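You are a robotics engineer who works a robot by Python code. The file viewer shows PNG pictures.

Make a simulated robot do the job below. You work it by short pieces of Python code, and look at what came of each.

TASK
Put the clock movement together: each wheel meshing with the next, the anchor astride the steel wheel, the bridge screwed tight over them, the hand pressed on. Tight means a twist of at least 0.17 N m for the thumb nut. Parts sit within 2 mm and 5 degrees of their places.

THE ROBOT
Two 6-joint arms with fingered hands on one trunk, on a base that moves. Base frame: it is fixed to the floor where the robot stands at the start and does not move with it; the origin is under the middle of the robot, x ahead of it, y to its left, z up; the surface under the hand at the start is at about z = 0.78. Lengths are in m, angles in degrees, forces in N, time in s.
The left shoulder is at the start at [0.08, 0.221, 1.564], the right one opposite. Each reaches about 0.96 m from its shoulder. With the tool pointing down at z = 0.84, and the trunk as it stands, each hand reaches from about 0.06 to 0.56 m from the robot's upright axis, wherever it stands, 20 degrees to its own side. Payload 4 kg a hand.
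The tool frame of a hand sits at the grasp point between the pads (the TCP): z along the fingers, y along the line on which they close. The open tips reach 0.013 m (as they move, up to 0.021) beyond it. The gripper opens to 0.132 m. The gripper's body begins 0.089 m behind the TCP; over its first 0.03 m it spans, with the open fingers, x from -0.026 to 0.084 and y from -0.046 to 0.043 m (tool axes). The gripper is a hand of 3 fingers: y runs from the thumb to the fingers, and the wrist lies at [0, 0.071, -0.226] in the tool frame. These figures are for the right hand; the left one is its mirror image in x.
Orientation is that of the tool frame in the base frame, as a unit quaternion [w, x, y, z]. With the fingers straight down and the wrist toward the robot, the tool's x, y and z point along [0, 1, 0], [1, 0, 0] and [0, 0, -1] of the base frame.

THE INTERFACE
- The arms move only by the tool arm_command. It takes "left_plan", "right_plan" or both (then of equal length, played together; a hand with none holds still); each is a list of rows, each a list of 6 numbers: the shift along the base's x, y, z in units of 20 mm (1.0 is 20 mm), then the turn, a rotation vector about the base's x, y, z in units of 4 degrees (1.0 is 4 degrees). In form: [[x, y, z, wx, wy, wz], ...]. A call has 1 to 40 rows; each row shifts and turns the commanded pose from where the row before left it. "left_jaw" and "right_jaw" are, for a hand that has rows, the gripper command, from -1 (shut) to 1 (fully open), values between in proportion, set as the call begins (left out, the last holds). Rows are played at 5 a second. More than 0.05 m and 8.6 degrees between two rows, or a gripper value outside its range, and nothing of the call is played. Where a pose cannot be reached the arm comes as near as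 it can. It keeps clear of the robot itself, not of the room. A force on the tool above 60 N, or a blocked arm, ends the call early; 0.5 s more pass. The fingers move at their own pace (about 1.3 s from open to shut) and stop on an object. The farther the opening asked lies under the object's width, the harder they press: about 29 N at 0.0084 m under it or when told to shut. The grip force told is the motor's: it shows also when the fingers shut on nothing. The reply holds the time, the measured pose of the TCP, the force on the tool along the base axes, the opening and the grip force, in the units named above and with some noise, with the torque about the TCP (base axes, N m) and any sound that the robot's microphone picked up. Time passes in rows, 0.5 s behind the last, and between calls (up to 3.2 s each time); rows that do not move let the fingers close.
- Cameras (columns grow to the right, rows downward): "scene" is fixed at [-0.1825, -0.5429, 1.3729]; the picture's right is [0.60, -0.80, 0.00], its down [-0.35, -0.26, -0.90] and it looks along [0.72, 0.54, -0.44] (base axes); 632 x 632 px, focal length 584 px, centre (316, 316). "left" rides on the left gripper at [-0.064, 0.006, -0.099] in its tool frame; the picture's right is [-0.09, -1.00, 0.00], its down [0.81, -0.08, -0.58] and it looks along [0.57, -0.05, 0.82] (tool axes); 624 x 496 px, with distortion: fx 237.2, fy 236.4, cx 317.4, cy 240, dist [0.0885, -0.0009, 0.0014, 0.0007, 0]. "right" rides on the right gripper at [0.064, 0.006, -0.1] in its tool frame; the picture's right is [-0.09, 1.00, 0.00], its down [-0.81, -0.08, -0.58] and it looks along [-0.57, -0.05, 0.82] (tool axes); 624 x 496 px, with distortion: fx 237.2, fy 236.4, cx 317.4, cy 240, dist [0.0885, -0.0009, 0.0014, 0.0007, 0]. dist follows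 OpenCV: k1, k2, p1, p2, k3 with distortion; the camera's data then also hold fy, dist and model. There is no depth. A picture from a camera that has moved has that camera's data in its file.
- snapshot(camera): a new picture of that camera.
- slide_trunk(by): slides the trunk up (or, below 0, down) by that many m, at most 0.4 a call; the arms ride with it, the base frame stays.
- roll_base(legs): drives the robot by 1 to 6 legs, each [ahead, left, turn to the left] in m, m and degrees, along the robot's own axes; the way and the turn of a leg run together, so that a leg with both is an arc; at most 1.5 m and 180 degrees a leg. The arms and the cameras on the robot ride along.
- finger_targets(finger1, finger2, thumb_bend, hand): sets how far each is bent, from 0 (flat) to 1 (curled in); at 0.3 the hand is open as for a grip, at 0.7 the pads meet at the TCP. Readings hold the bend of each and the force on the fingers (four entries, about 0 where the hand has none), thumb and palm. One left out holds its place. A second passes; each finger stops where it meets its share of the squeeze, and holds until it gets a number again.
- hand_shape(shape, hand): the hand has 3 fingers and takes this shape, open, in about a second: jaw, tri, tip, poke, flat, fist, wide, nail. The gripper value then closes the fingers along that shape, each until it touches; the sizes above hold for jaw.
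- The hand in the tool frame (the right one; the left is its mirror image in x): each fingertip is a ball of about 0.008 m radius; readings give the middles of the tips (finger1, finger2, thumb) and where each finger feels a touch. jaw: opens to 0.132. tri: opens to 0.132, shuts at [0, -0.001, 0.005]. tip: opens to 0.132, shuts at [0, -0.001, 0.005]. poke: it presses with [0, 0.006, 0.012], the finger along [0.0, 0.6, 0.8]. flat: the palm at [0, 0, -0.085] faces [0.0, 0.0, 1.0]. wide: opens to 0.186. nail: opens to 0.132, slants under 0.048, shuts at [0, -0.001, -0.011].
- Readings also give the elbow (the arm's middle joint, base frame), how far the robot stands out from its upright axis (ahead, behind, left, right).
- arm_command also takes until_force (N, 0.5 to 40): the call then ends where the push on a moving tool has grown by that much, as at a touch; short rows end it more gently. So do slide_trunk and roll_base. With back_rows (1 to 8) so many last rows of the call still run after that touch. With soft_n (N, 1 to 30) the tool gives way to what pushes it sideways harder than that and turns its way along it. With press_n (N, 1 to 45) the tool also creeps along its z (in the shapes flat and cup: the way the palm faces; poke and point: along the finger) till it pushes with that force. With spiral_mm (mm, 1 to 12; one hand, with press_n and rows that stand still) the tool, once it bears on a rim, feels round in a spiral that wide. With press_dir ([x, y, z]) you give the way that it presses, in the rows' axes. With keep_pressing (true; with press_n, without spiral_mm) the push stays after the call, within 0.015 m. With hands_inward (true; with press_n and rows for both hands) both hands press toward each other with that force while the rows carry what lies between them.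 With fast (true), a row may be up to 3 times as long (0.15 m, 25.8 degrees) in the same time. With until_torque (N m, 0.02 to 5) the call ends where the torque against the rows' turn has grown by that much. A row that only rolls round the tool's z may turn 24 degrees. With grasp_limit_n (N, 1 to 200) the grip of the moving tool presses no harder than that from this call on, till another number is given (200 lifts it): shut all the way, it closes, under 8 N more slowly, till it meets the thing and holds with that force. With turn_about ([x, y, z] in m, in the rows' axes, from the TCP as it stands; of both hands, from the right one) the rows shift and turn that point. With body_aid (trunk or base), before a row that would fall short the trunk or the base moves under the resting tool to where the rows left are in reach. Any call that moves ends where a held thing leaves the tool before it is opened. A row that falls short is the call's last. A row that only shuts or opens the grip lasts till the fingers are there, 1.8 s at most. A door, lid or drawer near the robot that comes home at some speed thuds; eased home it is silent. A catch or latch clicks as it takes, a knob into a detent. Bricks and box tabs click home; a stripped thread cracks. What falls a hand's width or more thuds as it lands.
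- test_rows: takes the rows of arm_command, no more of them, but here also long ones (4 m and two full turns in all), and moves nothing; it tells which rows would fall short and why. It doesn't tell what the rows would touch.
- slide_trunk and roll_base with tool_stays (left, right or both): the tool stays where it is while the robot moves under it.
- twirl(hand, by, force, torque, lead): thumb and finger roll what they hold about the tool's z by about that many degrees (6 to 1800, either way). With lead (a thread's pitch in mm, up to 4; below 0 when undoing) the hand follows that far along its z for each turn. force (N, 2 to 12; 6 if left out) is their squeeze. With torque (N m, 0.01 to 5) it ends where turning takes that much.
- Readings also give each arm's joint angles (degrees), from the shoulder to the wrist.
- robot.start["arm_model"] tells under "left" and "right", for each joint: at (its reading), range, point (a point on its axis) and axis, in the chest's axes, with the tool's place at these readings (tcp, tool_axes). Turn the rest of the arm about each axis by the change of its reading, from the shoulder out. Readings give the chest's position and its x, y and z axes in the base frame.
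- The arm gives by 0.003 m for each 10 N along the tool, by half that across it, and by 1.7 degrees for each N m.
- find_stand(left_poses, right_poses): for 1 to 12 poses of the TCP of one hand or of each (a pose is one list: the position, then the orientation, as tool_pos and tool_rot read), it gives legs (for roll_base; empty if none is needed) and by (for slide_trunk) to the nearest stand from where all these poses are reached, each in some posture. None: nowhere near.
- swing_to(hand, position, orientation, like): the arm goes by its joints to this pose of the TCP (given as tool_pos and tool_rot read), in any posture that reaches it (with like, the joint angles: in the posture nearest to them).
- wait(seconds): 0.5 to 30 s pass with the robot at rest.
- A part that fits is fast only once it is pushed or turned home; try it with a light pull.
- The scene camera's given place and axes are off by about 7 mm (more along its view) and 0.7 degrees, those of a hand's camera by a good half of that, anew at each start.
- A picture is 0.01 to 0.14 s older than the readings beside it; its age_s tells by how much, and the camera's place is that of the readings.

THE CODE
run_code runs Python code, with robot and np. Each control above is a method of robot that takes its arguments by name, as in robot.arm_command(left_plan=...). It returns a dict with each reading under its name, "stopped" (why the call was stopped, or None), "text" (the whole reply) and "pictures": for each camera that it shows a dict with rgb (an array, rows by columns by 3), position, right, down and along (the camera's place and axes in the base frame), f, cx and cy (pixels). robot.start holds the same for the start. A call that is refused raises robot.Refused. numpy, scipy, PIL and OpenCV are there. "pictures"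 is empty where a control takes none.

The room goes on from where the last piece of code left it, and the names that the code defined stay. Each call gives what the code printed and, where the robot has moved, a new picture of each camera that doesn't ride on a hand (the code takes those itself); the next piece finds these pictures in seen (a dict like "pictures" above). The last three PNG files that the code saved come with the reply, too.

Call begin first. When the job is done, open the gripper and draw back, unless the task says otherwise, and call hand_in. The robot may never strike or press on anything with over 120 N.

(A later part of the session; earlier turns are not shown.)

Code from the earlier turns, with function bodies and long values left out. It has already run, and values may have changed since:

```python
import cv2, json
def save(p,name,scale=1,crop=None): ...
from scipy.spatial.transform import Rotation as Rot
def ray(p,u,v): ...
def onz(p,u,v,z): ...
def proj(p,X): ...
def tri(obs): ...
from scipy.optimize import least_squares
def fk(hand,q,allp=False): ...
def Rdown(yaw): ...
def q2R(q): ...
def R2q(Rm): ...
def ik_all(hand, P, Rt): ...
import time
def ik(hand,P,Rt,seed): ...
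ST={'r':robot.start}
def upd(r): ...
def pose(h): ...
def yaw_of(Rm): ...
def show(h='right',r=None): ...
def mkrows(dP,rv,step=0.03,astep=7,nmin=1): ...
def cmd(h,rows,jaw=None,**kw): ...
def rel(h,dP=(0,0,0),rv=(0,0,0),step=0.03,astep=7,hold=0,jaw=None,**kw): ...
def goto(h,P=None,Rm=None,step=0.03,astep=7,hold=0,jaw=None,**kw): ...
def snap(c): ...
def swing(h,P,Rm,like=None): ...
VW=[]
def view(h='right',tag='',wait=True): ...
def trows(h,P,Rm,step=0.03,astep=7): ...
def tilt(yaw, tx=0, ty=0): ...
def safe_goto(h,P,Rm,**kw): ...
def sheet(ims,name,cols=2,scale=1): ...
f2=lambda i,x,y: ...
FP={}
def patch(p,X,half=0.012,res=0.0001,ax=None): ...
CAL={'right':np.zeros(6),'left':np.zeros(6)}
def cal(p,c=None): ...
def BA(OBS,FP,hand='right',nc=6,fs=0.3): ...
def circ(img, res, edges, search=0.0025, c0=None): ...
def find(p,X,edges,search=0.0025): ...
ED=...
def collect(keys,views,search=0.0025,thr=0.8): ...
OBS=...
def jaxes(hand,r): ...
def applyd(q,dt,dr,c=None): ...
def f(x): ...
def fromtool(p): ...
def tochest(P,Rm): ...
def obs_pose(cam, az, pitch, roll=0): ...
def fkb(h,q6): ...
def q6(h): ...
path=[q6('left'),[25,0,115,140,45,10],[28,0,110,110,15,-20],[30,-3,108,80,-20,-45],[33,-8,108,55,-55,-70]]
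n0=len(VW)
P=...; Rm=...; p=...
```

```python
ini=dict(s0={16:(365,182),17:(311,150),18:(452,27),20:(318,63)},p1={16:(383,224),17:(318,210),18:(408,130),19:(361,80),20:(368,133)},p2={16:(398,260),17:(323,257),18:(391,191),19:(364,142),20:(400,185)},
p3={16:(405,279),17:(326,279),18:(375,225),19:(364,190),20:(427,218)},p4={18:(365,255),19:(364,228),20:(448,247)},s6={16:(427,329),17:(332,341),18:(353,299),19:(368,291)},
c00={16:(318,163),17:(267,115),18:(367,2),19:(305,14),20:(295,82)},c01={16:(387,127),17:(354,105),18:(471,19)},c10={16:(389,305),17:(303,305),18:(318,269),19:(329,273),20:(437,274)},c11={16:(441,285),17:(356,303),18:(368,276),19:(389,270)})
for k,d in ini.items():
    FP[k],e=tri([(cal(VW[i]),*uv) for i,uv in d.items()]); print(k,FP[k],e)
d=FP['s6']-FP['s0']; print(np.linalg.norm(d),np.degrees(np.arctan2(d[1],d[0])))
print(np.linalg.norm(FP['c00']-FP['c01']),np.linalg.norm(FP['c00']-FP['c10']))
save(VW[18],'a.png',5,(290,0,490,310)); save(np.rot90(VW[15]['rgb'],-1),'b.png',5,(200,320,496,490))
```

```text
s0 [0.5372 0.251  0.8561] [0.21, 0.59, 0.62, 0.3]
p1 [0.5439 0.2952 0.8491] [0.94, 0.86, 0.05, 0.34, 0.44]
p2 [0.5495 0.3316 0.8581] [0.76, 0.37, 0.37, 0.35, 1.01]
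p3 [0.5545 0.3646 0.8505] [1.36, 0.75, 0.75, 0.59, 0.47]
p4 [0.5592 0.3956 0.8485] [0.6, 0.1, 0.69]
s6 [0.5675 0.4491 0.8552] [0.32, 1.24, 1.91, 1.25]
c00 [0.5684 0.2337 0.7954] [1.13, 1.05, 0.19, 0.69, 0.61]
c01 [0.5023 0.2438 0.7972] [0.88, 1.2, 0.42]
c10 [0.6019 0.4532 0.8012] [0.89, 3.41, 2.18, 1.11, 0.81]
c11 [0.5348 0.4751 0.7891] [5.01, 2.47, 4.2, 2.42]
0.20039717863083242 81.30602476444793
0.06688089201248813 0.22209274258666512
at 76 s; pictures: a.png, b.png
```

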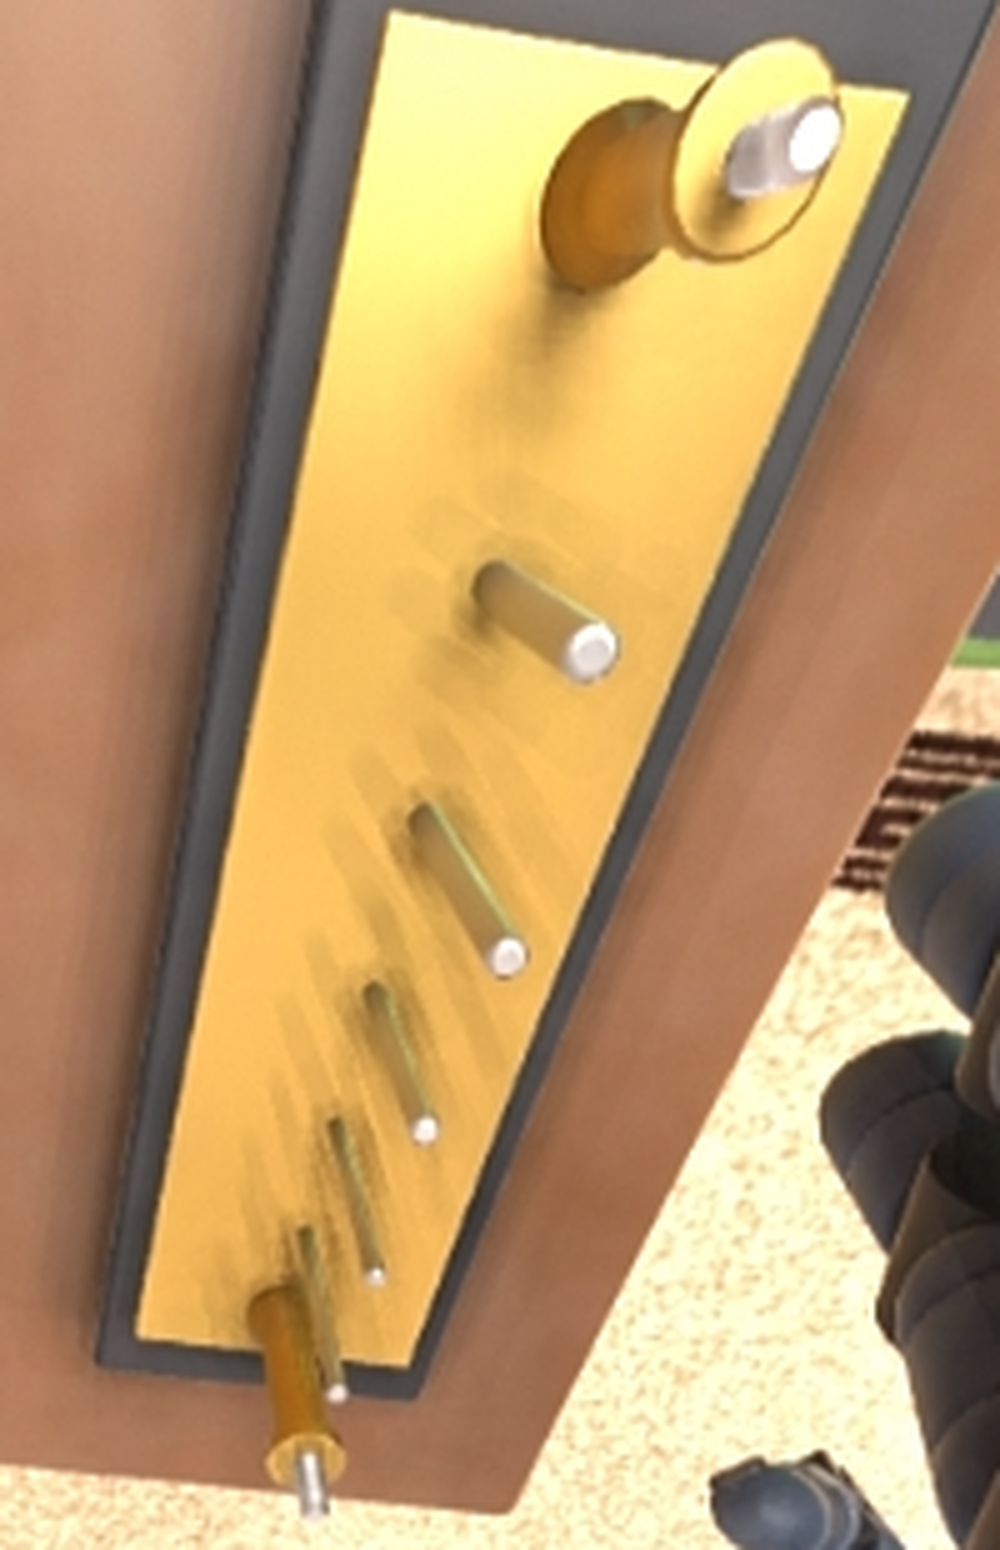

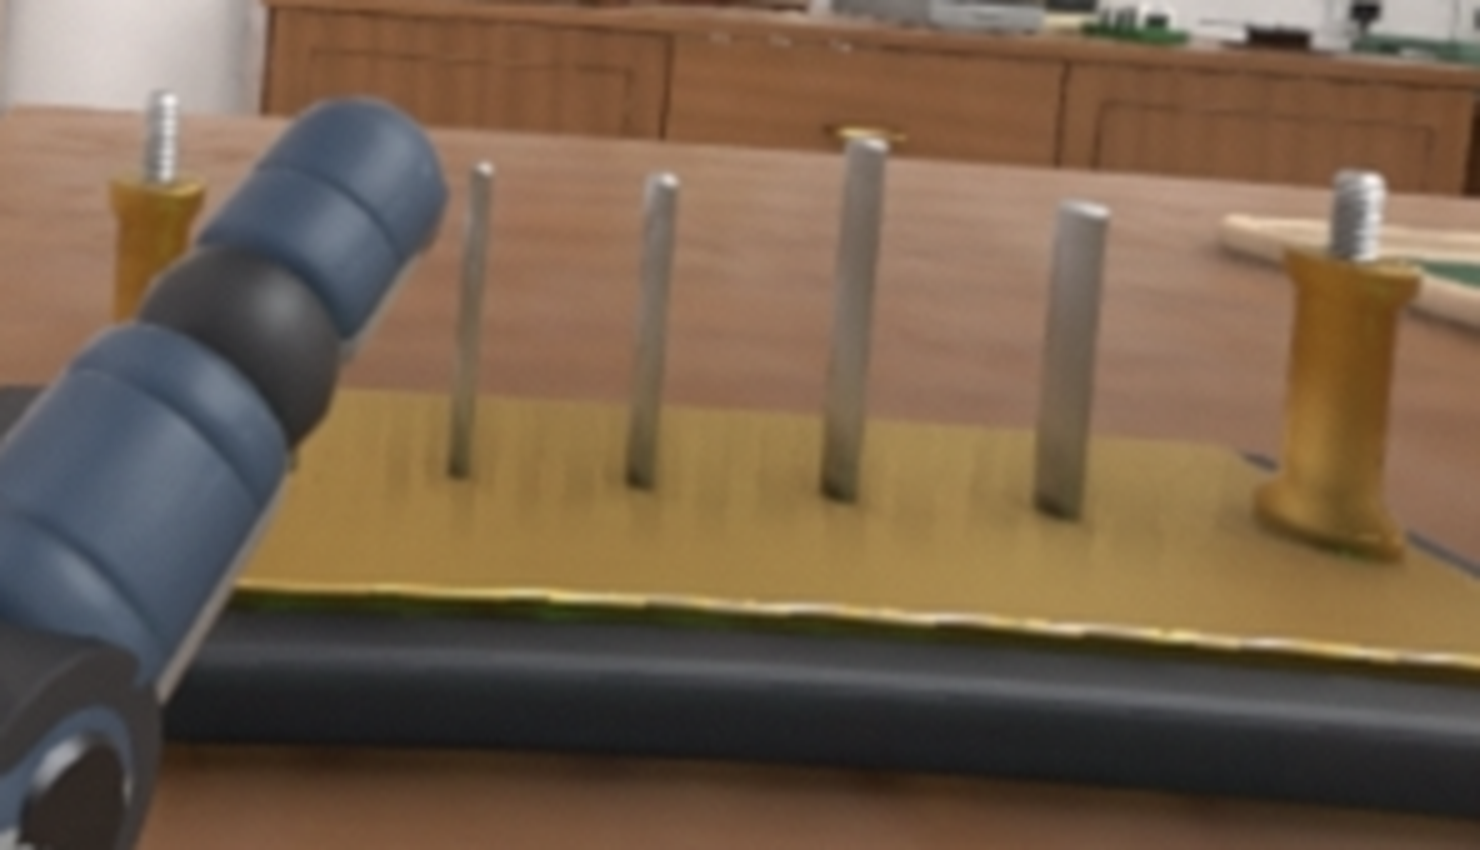

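```python
EZ=np.array([0,0,1.])
def unit(v): v=np.array(v,float); return v/np.linalg.norm(v,axis=-1,keepdims=True)
def s_seg(A,B,n):
    t=np.linspace(0.04,0.96,n)[:,None]; A=np.array(A);B=np.array(B); return A+(B-A)*t,np.tile(unit(B-A),(n,1))
def s_circ(C,ax,r,n,a0=0,a1=360,ref=(1,0,0)):
    ax=unit(ax); e1=unit(np.array(ref,float)-ax*(ax@np.array(ref,float))); e2=np.cross(ax,e1); t=np.radians(np.linspace(a0,a1,n,endpoint=False))[:,None]
    return np.array(C)+r*(np.cos(t)*e1+np.sin(t)*e2),-np.sin(t)*e1+np.cos(t)*e2
def s_cyl(A,B,r,n,cam):
    X,T=s_seg(A,B,n); w=cam['position']-X; w=w-T*(w*T).sum(1,keepdims=True); d=np.linalg.norm(w,axis=1,keepdims=True); w/=d
    s=np.cross(T,w); k=r/d
    return np.r_[X+r*(k*w+np.sqrt(1-k*k)*s),X+r*(k*w-np.sqrt(1-k*k)*s)],np.r_[T,-T]
def cat(l): return np.concatenate([a for a,b in l]),np.concatenate([b for a,b in l])
def edges(cam,X,T,rng=3.0,thr=6,mask=None):
    uv=np.atleast_2d(proj(cam,X)); t=unit(np.atleast_2d(proj(cam,X+T*1e-4))-uv); nn=np.c_[-t[:,1],t[:,0]]
    s=np.arange(-rng-0.75,rng+0.76,0.25)
    if '_f' not in cam:
        g=cam['rgb'].astype(np.float32); cam['_f']=cv2.GaussianBlur(g,(0,0),0.5)
    pr=0
    for o in(-0.7,0,0.7):
        G=(uv[:,None]+s[None,:,None]*nn[:,None]+o*t[:,None]).astype(np.float32)
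        pr=pr+cv2.remap(cam['_f'],G[...,0],G[...,1],cv2.INTER_CUBIC)/3
    d=(pr[:,2:]-pr[:,:-2])*2; s=s[1:-1]
    m=np.sqrt((d**2).sum(-1)/3+2*(d[...,0]-d[...,2])**2)
    loc=np.zeros_like(m,bool); loc[:,1:-1]=(m[:,1:-1]>=m[:,2:])&(m[:,1:-1]>m[:,:-2])
    sc=np.where(loc,m*np.exp(-0.5*(s/rng)**2*1.5),0); j=sc.argmax(1).clip(1,len(s)-2); i=np.arange(len(j))
    a,b,c=m[i,j-1],m[i,j],m[i,j+1]; off=s[j]+0.25*0.5*(a-c)/np.minimum(a-2*b+c,-1e-6)
    H,W=cam['rgb'].shape[:2]
    ok=(sc.max(1)>0)&(b>thr)&(uv[:,0]>4)&(uv[:,0]<W-5)&(uv[:,1]>4)&(uv[:,1]<H-5)&(np.abs(off)<=rng+.5)&((X-cam['position'])@cam['along']>0.02)
    if mask is not None: ok&=~mask[uv[:,1].clip(0,H-1).astype(int),uv[:,0].clip(0,W-1).astype(int)]
    return uv+nn*off[:,None].clip(-9,9),nn,ok
def fit(build,x0,prior=None,rngs=(4,2.5,1.5,1.2),fs=0.15,thr=6,verbose=True):
    # build(x) -> list of (cam,X,T)
    x=np.array(x0,float); x0=x.copy()
    for rng in rngs:
        M=[edges(c,X,T,rng,thr,c.get('mask')) for c,X,T in build(x)]
        def f(y):
            o=[((np.atleast_2d(proj(c,X))-u)*n).sum(1)[k] for (c,X,T),(u,n,k) in zip(build(y),M)]
            if prior is not None: o.append((y-x0)/np.array(prior)*0.15)
            return np.concatenate(o)
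        r=least_squares(f,x,loss='cauchy',f_scale=fs*max(1,rng/1.2),x_scale='jac',max_nfev=25); x=r.x
    e=r.fun[:len(r.fun)-(len(x) if prior is not None else 0)]
    sd=np.sqrt(np.diag(np.linalg.pinv(r.jac.T@r.jac)))*0.25
    if verbose: print('  fit: n',len(e),'of',sum(len(m[2]) for m in M),'med px %.2f'%np.median(np.abs(e)),'inl %.2f'%(np.abs(e)<0.4).mean())
    return x,sd,M
def draw(cam,X,scale=4,box=None,M=None,pad=15,rot=0):
    uv=np.atleast_2d(proj(cam,X)); H,W=cam['rgb'].shape[:2]
    if box is None: box=(int(max(0,uv[:,0].min()-pad)),int(max(0,uv[:,1].min()-pad)),int(min(W,uv[:,0].max()+pad)),int(min(H,uv[:,1].max()+pad)))
    im=cv2.resize(cam['rgb'][box[1]:box[3],box[0]:box[2]],None,fx=scale,fy=scale,interpolation=cv2.INTER_CUBIC).copy()
    for u in (uv-box[:2]+.5)*scale-.5:
        if np.abs(u).max()<1e4: cv2.circle(im,(int(u[0]*16),int(u[1]*16)),18,(255,0,0),-1,cv2.LINE_AA,4)
    return np.ascontiguousarray(np.rot90(im,rot))
PU=np.array([0,44.5,81.5,115.5,146.5,175.5,200.])*1e-3
PL=dict(x=537.2,y=251.,h=81.3,z=797.,hw=33.,u0=-13.,u1=213.,th=3.,zc=843.,rc=9.,zs=856.,zp=849.,zp2=858.,d1=6.,d2=5.,d3=4.,d4=3.,d5=3.,rs=2.5,rp=6.5,u6=200.)
def pframe(g=None):
    g=g or PL; a=np.radians(g['h']); return np.array([g['x'],g['y'],0])*1e-3,np.array([np.cos(a),np.sin(a),0]),np.array([-np.sin(a),np.cos(a),0])
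def pin(i,z=0,g=None):
    O,U,V=pframe(g); return O+U*PU[i]*(g or PL)['u6']/200+EZ*z
def plate_model(cam,g=None,pins=(1,2,3,4,5),c0=None,pill=(0,6)):
    g=g or PL; O,U,V=pframe(g); l=[]; m=1e-3; c0=cam['position'] if c0 is None else c0
    C=[O+U*g['u0']*m-V*g['hw']*m,O+U*g['u1']*m-V*g['hw']*m,O+U*g['u1']*m+V*g['hw']*m,O+U*g['u0']*m+V*g['hw']*m]
    for k,N in enumerate((-V,U,V,-U)):
        vis=(c0-C[k])@N>0
        z=(g['z']-g['th']*vis)*m
        l.append(s_seg(C[k]+EZ*z,C[(k+1)%4]+EZ*z,40 if k%2==0 else 16))
    for i in pill:
        l.append(s_circ(pin(i,g['zc']*m,g),EZ,g['rc']*m,20))
        l.append(s_cyl(pin(i,(g['zc']+3)*m,g),pin(i,(g['zs']-1.5)*m,g),g['rs']*m,5,cam))
        l.append(s_cyl(pin(i,(g['z']+10)*m,g),pin(i,(g['zc']-10)*m,g),g['rp']*m,8,cam))
    for i in pins:
        zt=g['zp2' if i==2 else 'zp']*m; r=g['d%d'%i]*m/2
        l.append(s_cyl(pin(i,(g['z']+4)*m,g),pin(i,zt-0.002,g),r,12,cam))
        w=pin(i,0,g)-c0; a=np.degrees(np.arctan2(w[1],w[0]))
        l.append(s_circ(pin(i,zt,g),EZ,r-0.0005,5,a-50,a+75))
    return cat(l)
def dcam(c,d,ctr):
    q=applyd(c,np.array(d[:3])*1e-3,np.radians(d[3:6]),ctr); return q
vs=[16,17,18,19,20]; C0=[cal(VW[i]) for i in vs]; names=list(PL)
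for c in C0: c['_f']=cv2.GaussianBlur(c['rgb'].astype(np.float32),(0,0),0.5)
def build(x):
    g=dict(zip(names,x)); out=[]
    for j,c in enumerate(C0):
        q=dcam(c,x[len(names)+6*j:][:6],c['P']); out.append((q,*plate_model(q,g,c0=c['position'])))
    return out
t=time.time()
x,sd,M=fit(build,np.r_[list(PL.values()),np.zeros(30)],prior=np.r_[np.ones(len(names))*3,np.tile([.5,.5,.5,.1,.1,.1],5)])
print(time.time()-t,{k:(round(a,2),round(b,2)) for k,a,b in zip(names,x.tolist(),sd.tolist())}); print(x[len(names):].reshape(-1,6).round(2))
B=build(x); sheet([draw(*B[2][:2]),draw(*B[4][:2])],'a.png')
```

```text
fit: n 1635 of 1745 med px 0.15 inl 0.83
17.557849884033203 {'x': (537.35, 0.42), 'y': (251.2, 0.58), 'h': (81.35, 0.14), 'z': (797.08, 1.55), 'hw': (33.89, 0.21), 'u0': (-12.99, 0.11), 'u1': (212.91, 1.34), 'th': (-0.3, 0.55), 'zc': (843.97, 1.27), 'rc': (7.96, 0.06), 'zs': (856.06, 5.0), 'zp': (849.22, 1.25), 'zp2': (857.44, 1.21), 'd1': (6.86, 0.08), 'd2': (6.02, 0.07), 'd3': (5.06, 0.08), 'd4': (3.83, 0.09), 'd5': (4.16, 0.1), 'rs': (2.92, 0.04), 'rp': (5.93, 0.05), 'u6': (199.76, 1.21)}
[[ 0.09 -0.15 -0.87  0.04  0.02 -0.14]
 [-0.11  1.02 -1.06  0.09  0.2   0.06]
 [ 0.16 -0.12  0.36 -0.06  0.03  0.11]
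 [-0.09 -0.22 -0.1  -0.    0.    0.  ]
 [-0.04  0.72  0.41 -0.14  0.07 -0.15]]
at 76 s; pictures: a.png
```

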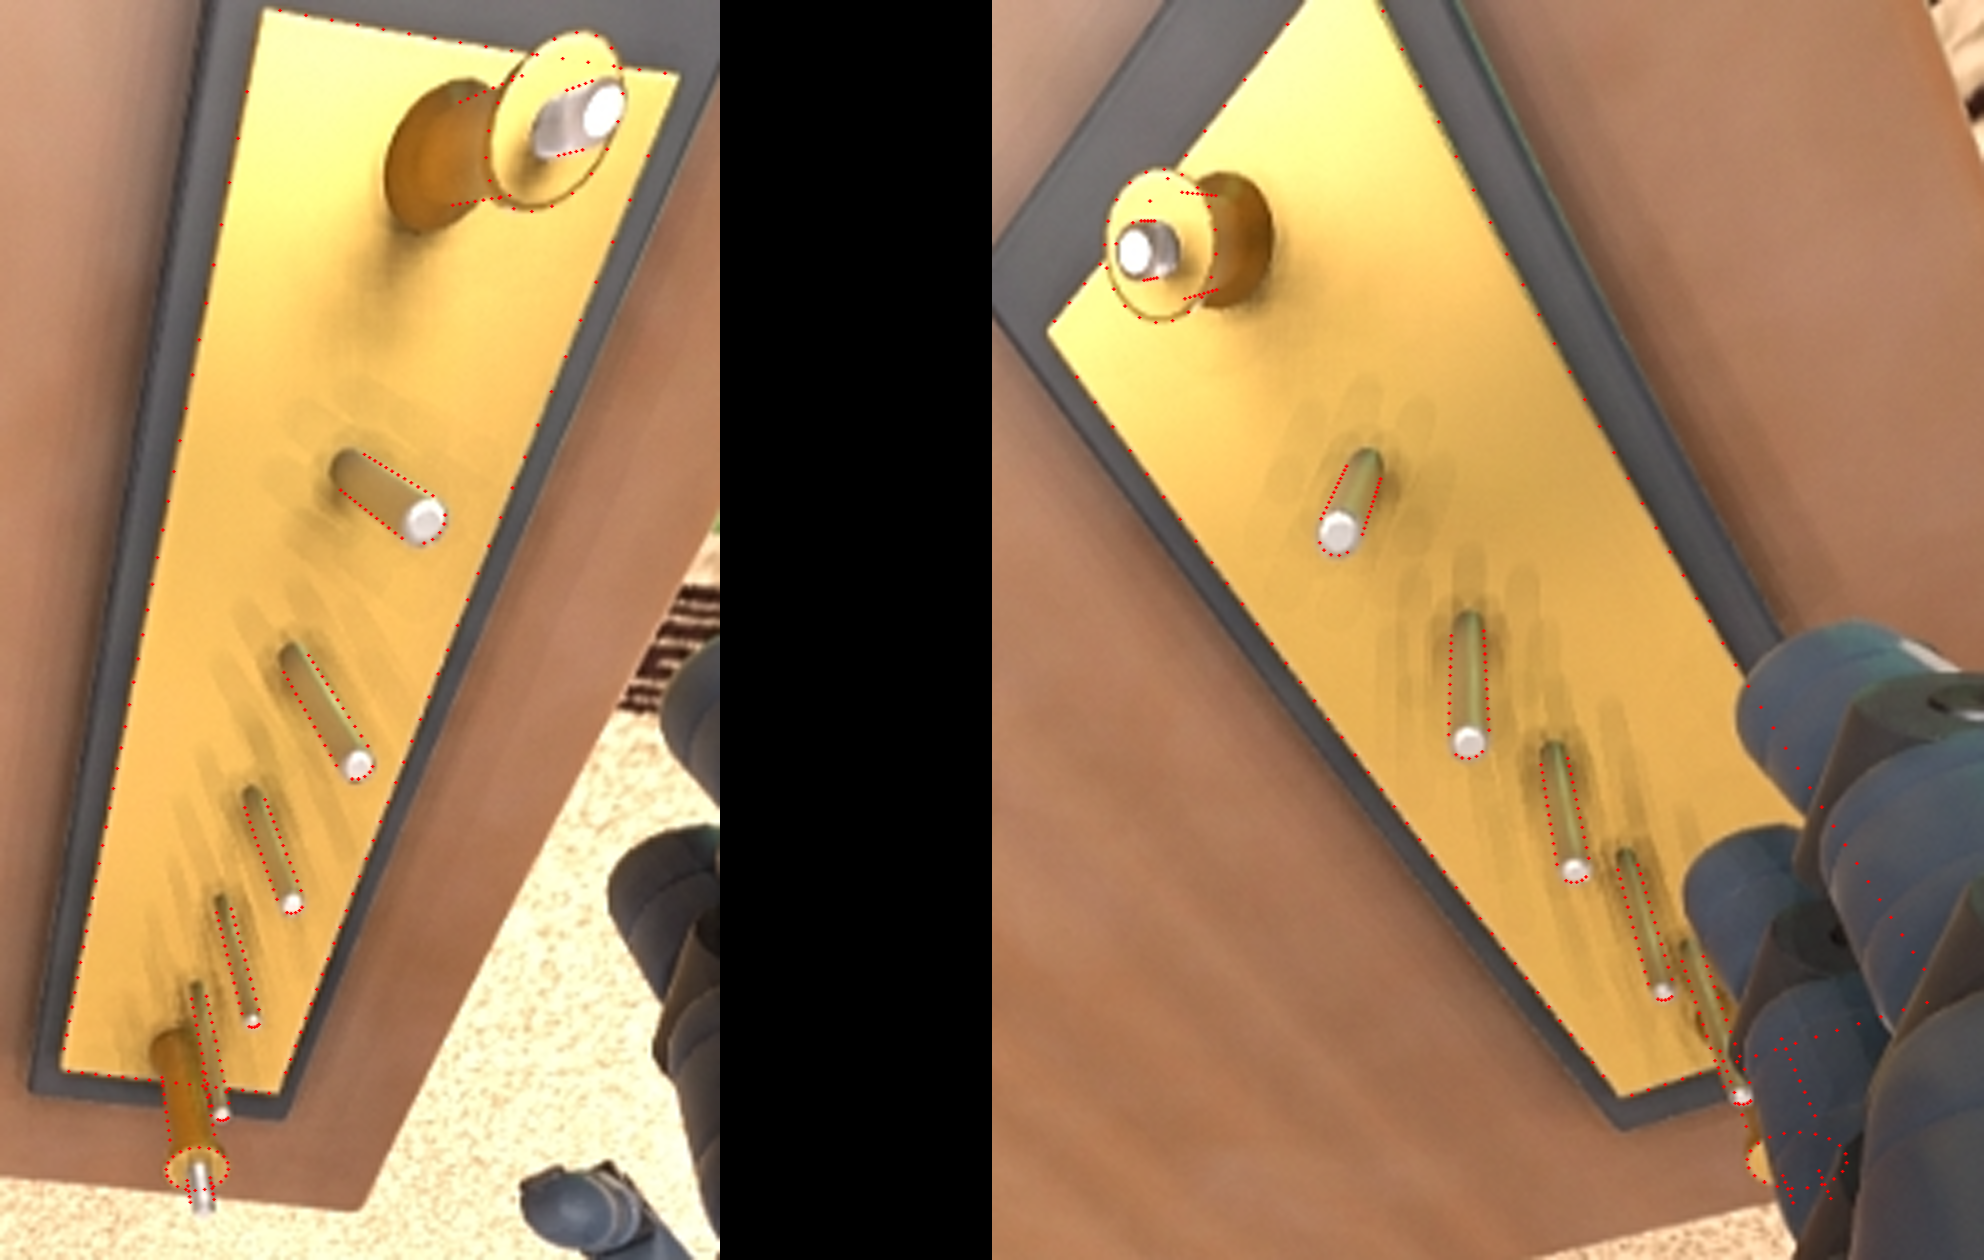

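```python
PL.update(dict(zip(names,x.tolist()))); PL['th']=0; PL['u6']=200.; PL['u1']=213.
man={15:[(pin(6,.856),465,678),(pin(4,.849),593,707),(pin(3,.849),664,712),(pin(2,.8574),746,698),(pin(1,.849),833,724),(pin(0,.856),943,711),(pin(4,.797),584,829),(pin(3,.797),656,833),(pin(2,.797),735,838),(pin(1,.797),823,844)],
14:[(pin(6,.856),610,705),(pin(5,.849),669,734),(pin(4,.849),749,744),(pin(3,.849),843,758),(pin(2,.8574),963,749),(pin(5,.797),660,860),(pin(4,.797),740,876),(pin(3,.797),834,895),(pin(2,.797),950,920)]}
def f(c): return np.r_[np.concatenate([proj(cal(VW[i],c),X)-[Y/2-.25,495-Xp/2+.25] for i,l in man.items() for X,Xp,Y in l]),c*[.1,.1,.05,1,1,1]]
r=least_squares(f,np.zeros(6)); print(r.x,np.abs(r.fun).mean()); CAL['left']=r.x
def locate(p,model=None,prior=(1.,1.,1.,.25,.25,.25),rngs=(4,2.5,1.5,1.2),verbose=True,**kw):
    c=cal(p); c['_f']=cv2.GaussianBlur(c['rgb'].astype(np.float32),(0,0),0.5)
    X,T=(model or plate_model)(c,**kw)
    x,sd,M=fit(lambda x:[(dcam(c,x,c['P']),X,T)],np.zeros(6),prior,rngs,verbose=verbose)
    if verbose: print('  located',p['hand'],x.round(2),'sd',sd.round(2))
    q=dcam(c,x,c['P']); q['d']=x; return q
ims=[]
for i in (13,14,15):
    q=locate(VW[i]); ims.append(draw(q,plate_model(q)[0],4,rot=-1))
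sheet(ims[1:],'a.png',1)
ims=[]
safe_goto('right',[0.60,0.13,0.92],Rdown(135))
for sh in ('jaw','tri','tip','nail'):
    upd(robot.hand_shape(shape=sh,hand='right'))
    r=rel('right',jaw=-0.82,hold=6); print(sh,r['right_finger_gap'],r['right_fingertips'],r['right_bend']); ims.append(snap('right')['rgb'][100:400,160:480])
sheet(ims,'b.png',2,2)
```

```text
[-3.3138 -0.6665  4.102  -0.583  -0.1069 -0.01  ] 0.5270237913367495
  fit: n 210 of 349 med px 0.20 inl 0.81
  located left [ 3.43  0.26 -0.3  -0.01 -0.45 -1.04] sd [0.29 0.25 0.25 0.07 0.1  0.09]
  fit: n 219 of 349 med px 0.21 inl 0.78
  located left [ 4.77 -0.27  0.31  0.12  0.46 -1.15] sd [0.38 0.18 0.23 0.07 0.1  0.13]
  fit: n 278 of 349 med px 0.24 inl 0.75
  located left [ 3.4   0.08  0.61  0.09  0.37 -0.81] sd [0.3  0.1  0.22 0.05 0.1  0.08]
jaw 0.012 [[0.0114, 0.013, 0.0048], [-0.0114, 0.0133, 0.0056], [-0.0005, -0.0152, 0.0039]] [0.67, 0.67, 0.67]
tri 0.013 [[0.012, 0.0136, 0.0057], [-0.012, 0.0135, 0.0052], [0.0003, -0.0144, 0.0043]] [0.67, 0.67, 0.66]
tip 0.0124 [[0.0121, 0.0139, 0.0045], [-0.0122, 0.0138, 0.005], [-0.0002, -0.0151, 0.0049]] [0.67, 0.67, 0.66]
nail 0.012 [[0.0119, 0.0123, -0.0105], [-0.0116, 0.013, -0.0111], [0.0004, -0.0151, -0.0118]] [0.72, 0.72, 0.53]
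at 96 s; pictures: scene, b.png
```

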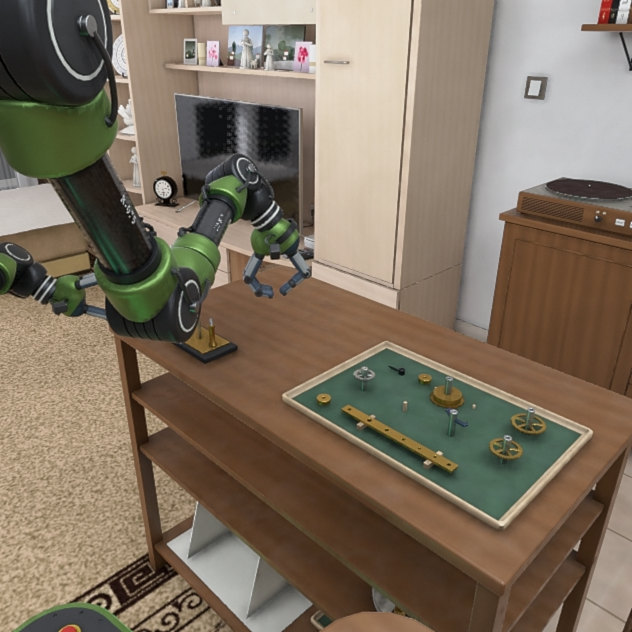

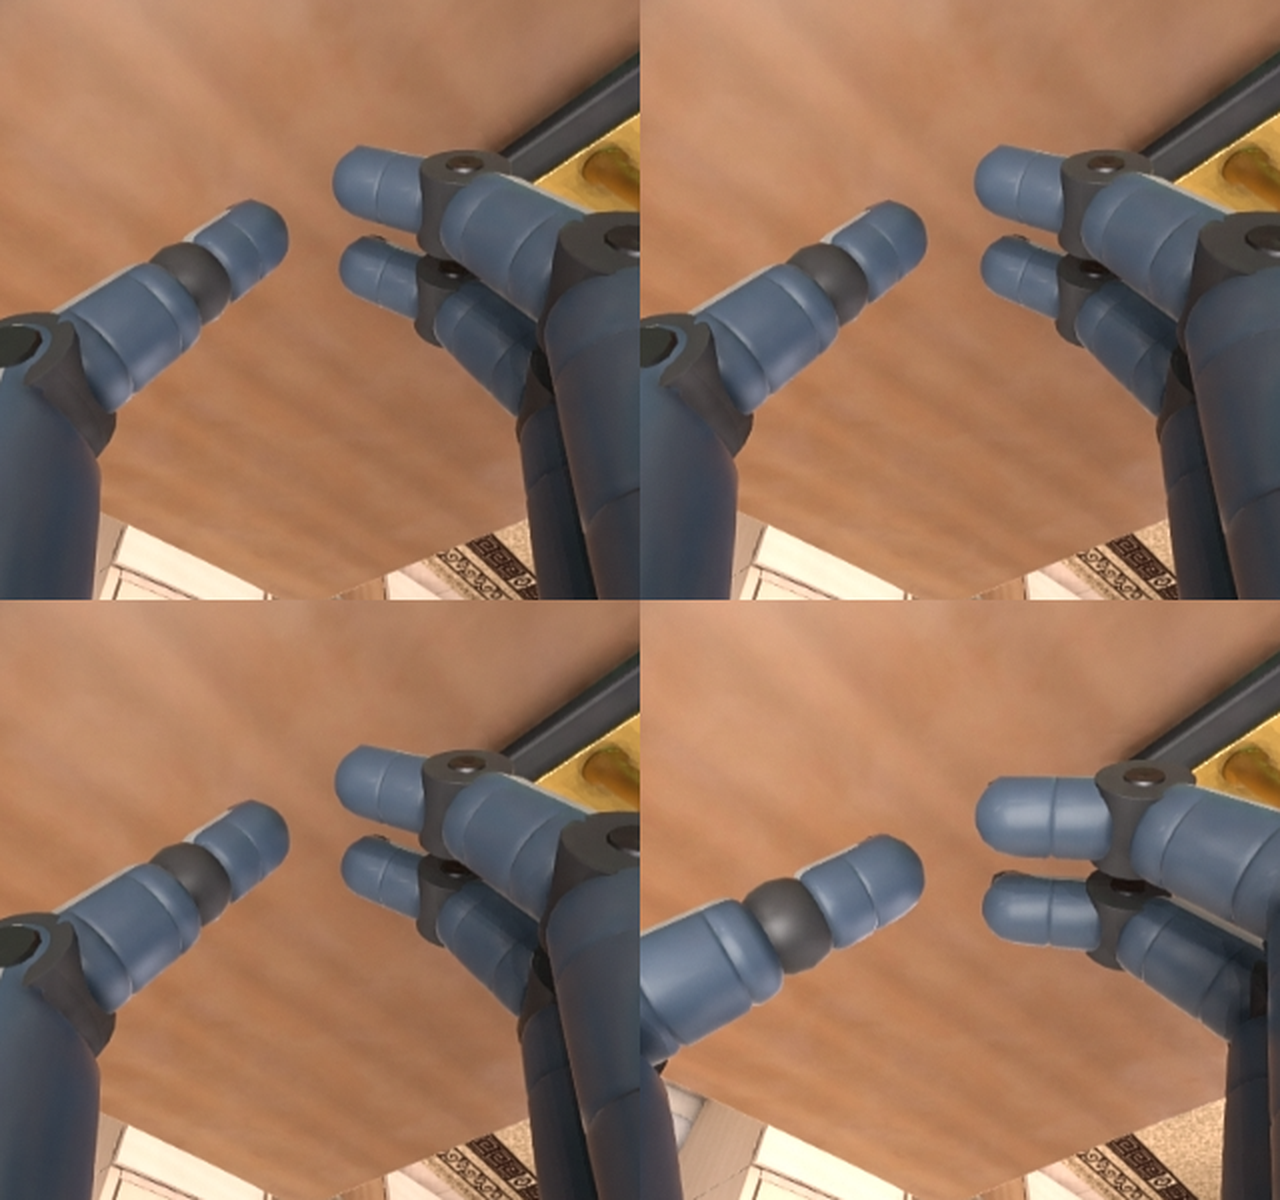

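```python
import os; print(os.getcwd(),[(f,os.path.getsize(f)) for f in os.listdir('.')])
def locate_pts(i):
    p=VW[i]; c=cal(p); l=[(FP[k],uv) for k,j,uv in OBS if j==i]
    r=least_squares(lambda x:np.r_[(proj(dcam(c,x,c['P']),[a for a,b in l])-np.array([b for a,b in l])).ravel(),x*[.1,.1,.1,.4,.4,.4]],np.zeros(6))
    return dcam(c,r.x,c['P'])
TV=[locate_pts(i) for i in range(12)]
def side(c,X,w=0.035,z0=0.778,z1=0.838,res=0.0002):
    d=np.array(X)-c['position']; d[2]=0; d=unit(d); a=np.cross(d,EZ)
    gx=np.arange(-w,w,res); gz=np.arange(z1,z0,-res)
    G=np.array([X[0],X[1],0])[None,None]+gx[None,:,None]*a+gz[:,None,None]*EZ
    uv=proj(c,G.reshape(-1,3)).reshape(len(gz),len(gx),2).astype(np.float32)
    im=cv2.remap(c['rgb'],uv[...,0],uv[...,1],cv2.INTER_CUBIC).copy()
    for z in np.arange(np.ceil(z0*100)/100,z1,0.01):
        y=int(round((z1-z)/res)); cv2.line(im,(0,y),(25,y),(255,0,0),1); cv2.putText(im,'%d'%round(z*1000),(27,y+4),0,0.4,(255,255,0),1)
    return im
sheet([side(TV[i],FP[k]) for k,ii in (('bar',(7,0,3)),('w2',(3,10,4)),('w3',(7,2,3)),('esc',(0,9,8)),('anc',(7,1,10))) for i in ii],'c.png',3)
q=locate(VW[15]); save(draw(q,plate_model(q)[0],4,rot=-1),'d.png')
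```

```text
/workdir/runs/start0 [('now.json', 27), ('.link', 12288), ('r.png', 950117), ('.new', 54), ('a.png', 1028817), ('.mark', 0), ('c.png', 973893), ('s.png', 496448), ('.shown', 4096), ('l.png', 1144480), ('printed.txt', 0), ('pics', 4096), ('b.png', 1234023)]
  fit: n 278 of 349 med px 0.24 inl 0.75
  located left [ 3.4   0.08  0.61  0.09  0.37 -0.81] sd [0.3  0.1  0.22 0.05 0.1  0.08]
at 96 s; pictures: c.png, d.png
```

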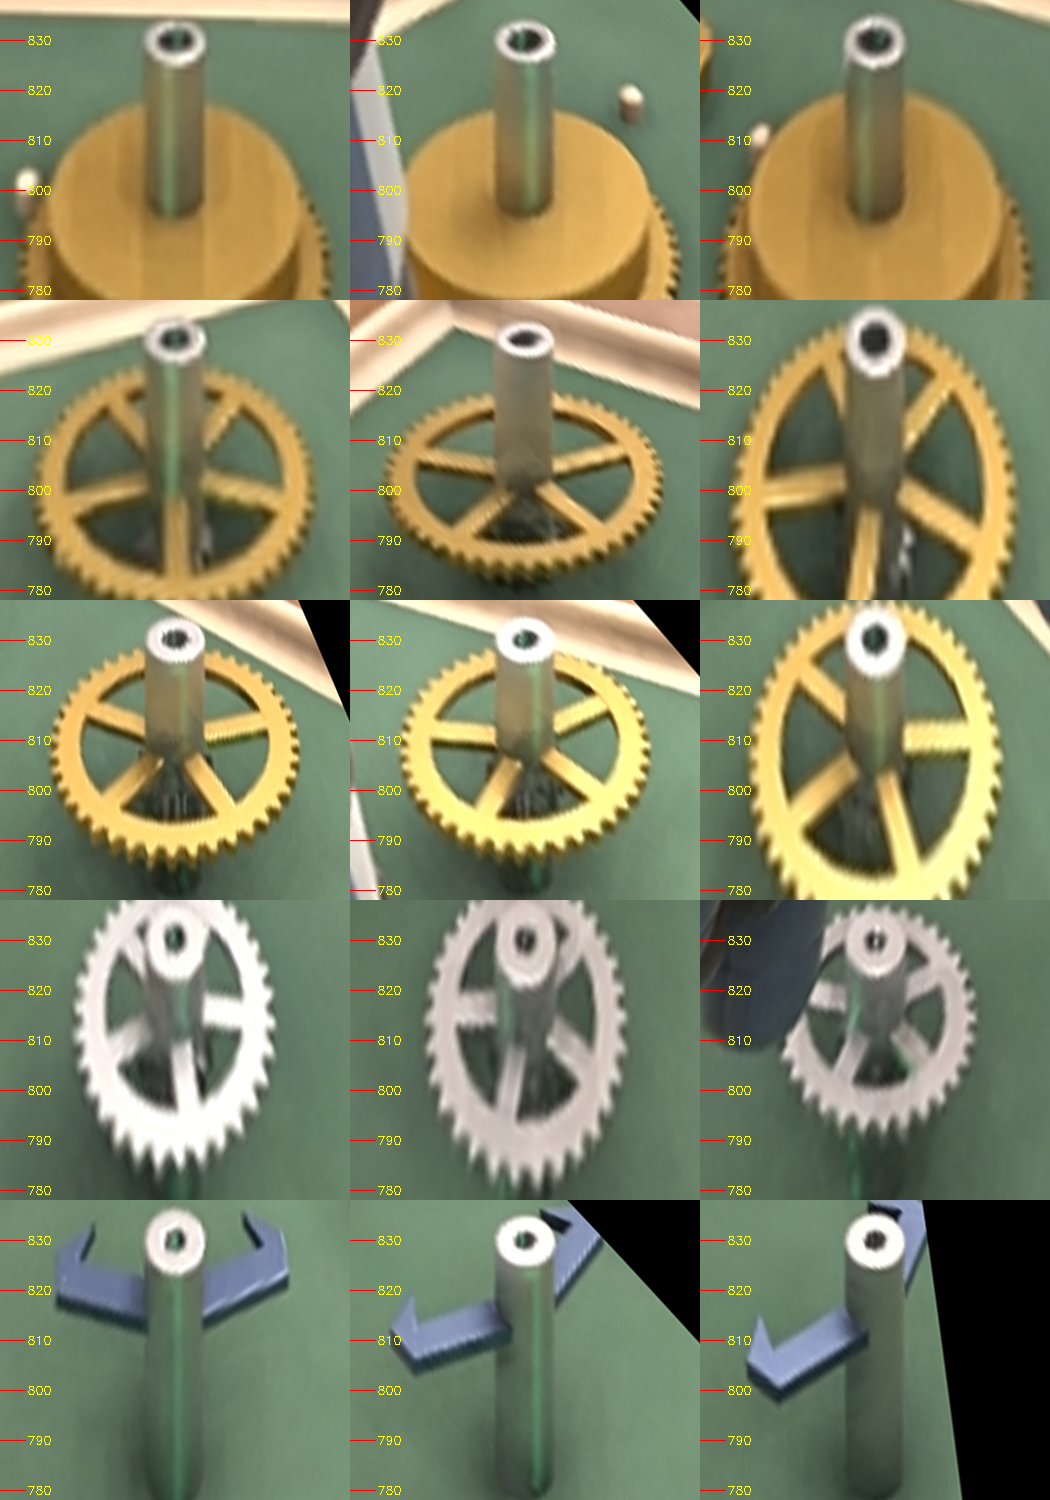

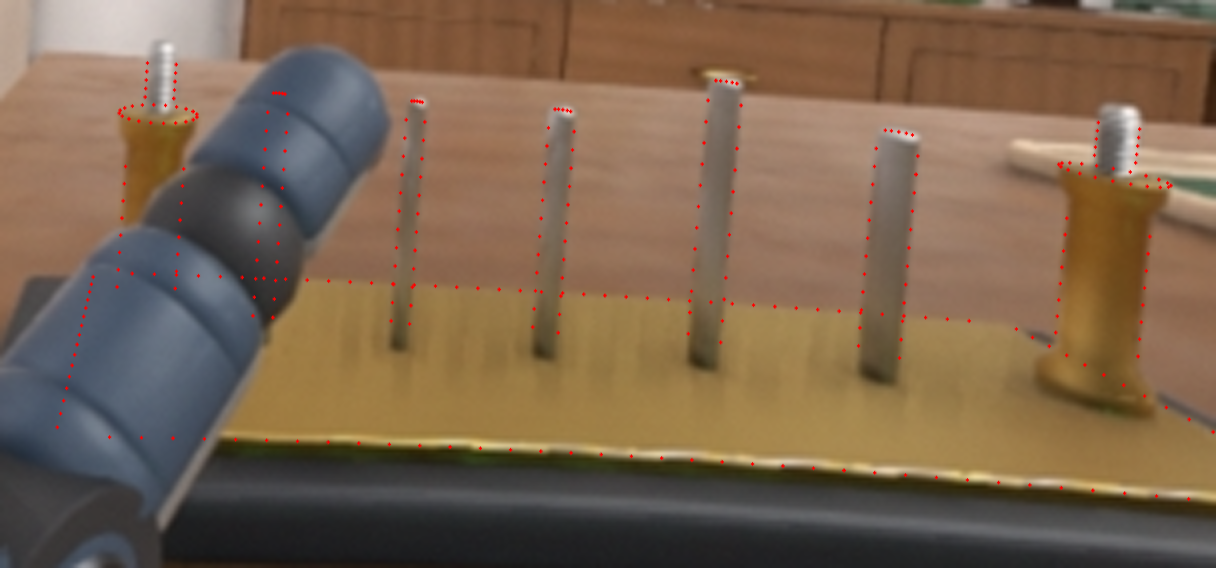

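```python
CAL['left']=CAL['left'].copy()
# fold the mean localisation offset of the left camera into its mount
def f(c):
    o=[]
    for i,q in LQ.items():
        X=np.array([pin(k,z) for k in range(7) for z in(.797,.85)]); o.append((proj(cal(VW[i],c),X)-proj(q,X)).ravel())
    return np.concatenate(o)
LQ={i:locate(VW[i],verbose=False) for i in (13,14,15)}
CAL['left']=least_squares(f,CAL['left']).x; print(CAL['left'])
upd(robot.hand_shape(shape='jaw',hand='right'))
def J(gap): return float(np.clip(gap/0.066-1,-1,1))
for g in (0.06,0.045,0.035,0.025,0.018):
    r=rel('right',jaw=J(g),hold=3); print(g,r['right_finger_gap'],r['right_fingertips'])
rel('right',jaw=J(0.03),hold=1)
Rc=np.mean([p['Rm'].T@np.stack([p['right'],p['down'],p['along']],1) for p in VW if p['hand']=='right'],0); U_,_,V_=np.linalg.svd(Rc); Rc=U_@V_
tc=np.mean([p['Rm'].T@(p['position']-p['P']) for p in VW if p['hand']=='right'],0); print(Rc,tc)
tc=tc+Rc@CAL['right'][:3]*1e-3; Rc=Rc@Rot.from_rotvec(CAL['right'][3:],degrees=True).as_matrix(); print(tc)
def tool_of(c):
    Rm=np.stack([c['right'],c['down'],c['along']],1)@Rc.T; return c['position']-Rm@tc,Rm
def cam_in_tool(p):
    q=dict(p); q['position']=tc.copy(); q['right'],q['down'],q['along']=Rc.T.copy(); return q
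safe_goto('right',[0.62,-0.05,0.90],Rdown(100))
safe_goto('right',FP['bar']+[0,-0.003,0.035],Rdown(81)); p=view(); show(); save(p,'c.png',2)
```

```text
[-1.0633  2.3313  6.8878  0.5131 -0.7261 -0.1234]
0.06 0.0599 [[0.0121, 0.0378, 0.0049], [-0.012, 0.0374, 0.0051], [0.0003, -0.0393, 0.0039]]
0.045 0.0439 [[0.0116, 0.0308, 0.0056], [-0.0121, 0.0304, 0.005], [-0.0003, -0.031, 0.0034]]
0.035 0.0347 [[0.0121, 0.0256, 0.0046], [-0.0111, 0.025, 0.0045], [-0.0005, -0.0256, 0.0046]]
0.025 0.0247 [[0.0115, 0.0192, 0.0044], [-0.0121, 0.0204, 0.0052], [0.0001, -0.0221, 0.0041]]
0.018 0.0177 [[0.0126, 0.0172, 0.0051], [-0.0117, 0.0168, 0.0052], [0.0002, -0.0182, 0.0033]]
[[-0.0927 -0.8142 -0.5731]
 [ 0.9957 -0.0759 -0.0532]
 [-0.0002 -0.5756  0.8177]] [ 0.0646  0.0061 -0.0989]
[ 0.0566  0.0055 -0.0935]
right t 110.6 pos [ 0.6621 -0.2186  0.8664] yaw 80.9 z [ 0.     0.002 -1.   ] F [-0.9, -0.3, -0.6] M [-0.01, 0.0, 0.01] gap 0.0295 grip 0.1 q [10.5, 37.2, 0.0, 57.2, -40.8, -92.2, -93.8] stop: None
at 111 s; pictures: scene, c.png
```

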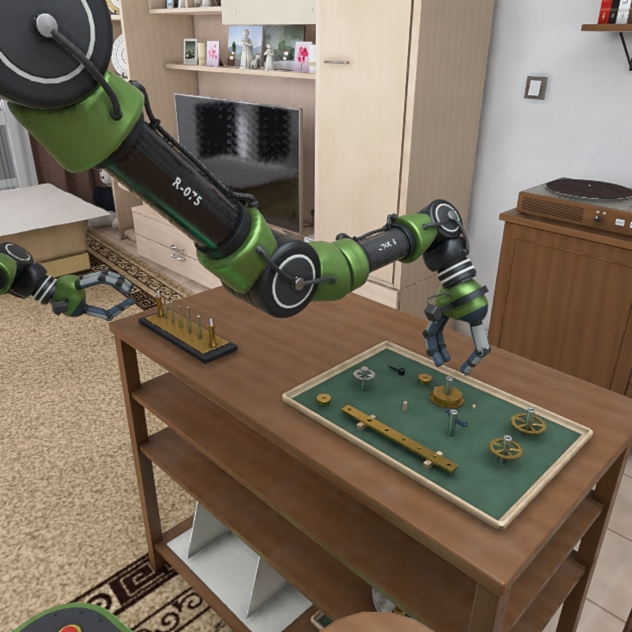

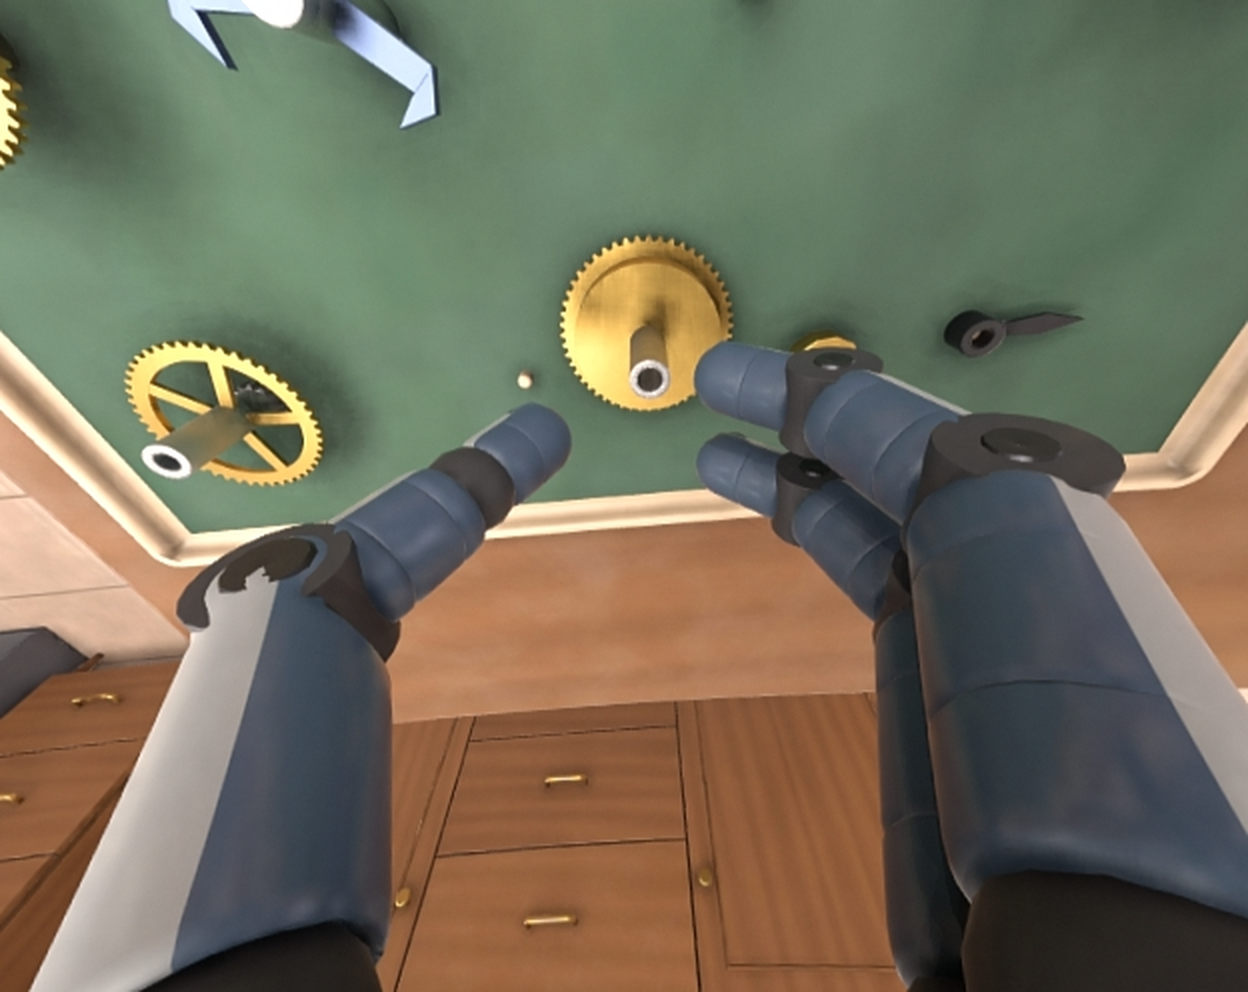

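```python
def s_sph(C,r,cam,n=24,a0=0,a1=360):
    w=cam['position']-np.array(C); d=np.linalg.norm(w); w/=d
    return s_circ(np.array(C)+w*r*r/d,w,r*np.sqrt(1-(r/d)**2),n,a0,a1,ref=(0,1,0))
def tips_overlay(p,extra=None,scale=5,box=(230,130,420,290)):
    c=cam_in_tool(p); X=cat([s_sph(t,0.008,c) for t in p['r']['right_fingertips']])[0]
    if extra is not None: X=np.r_[X,extra]
    return draw(c,X,scale,box)
def top_in_tool(p,k,z=None,X=None):
    # tube top from one view, with known height; gives world estimate and its place in the tool frame
    X=FP[k].copy() if X is None else np.array(X)
    if z is not None: X[2]=z
    o=find(p,X,ED[k],0.004); P,Rm=tool_of(cal(p))
    return o[1],Rm.T@(o[1]-P),o[2]*2e3,o[3]
print(top_in_tool(p,'bar'))
a=tips_overlay(p)
W,T,_,_=top_in_tool(p,'bar'); P,Rm=pose('right')
rel('right',Rm@(T-[0,0.003,-0.003]),step=0.01,until_force=4); p=view(); show(); print(top_in_tool(p,'bar'))
sheet([a,tips_overlay(p)],'c.png',1)
```

```text
(array([ 0.6628, -0.2146,  0.8299]), array([0.001 , 0.0049, 0.0363]), array([ 7.5087, 10.8718]), np.float64(0.7604166666666666))
right t 113.8 pos [ 0.6602 -0.2176  0.8277] yaw 80.9 z [ 0.  0. -1.] F [0.5, -0.6, 0.6] M [0.04, 0.02, 0.03] gap 0.0295 grip 0.0 q [10.4, 37.6, 0.0, 50.0, -40.9, -87.1, -89.3] stop: None
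(array([ 0.6623, -0.2152,  0.8299]), array([-0.0017,  0.0032, -0.002 ]), array([ 7.4083, 11.9851]), np.float64(0.9375))
at 114 s; pictures: scene, c.png
```

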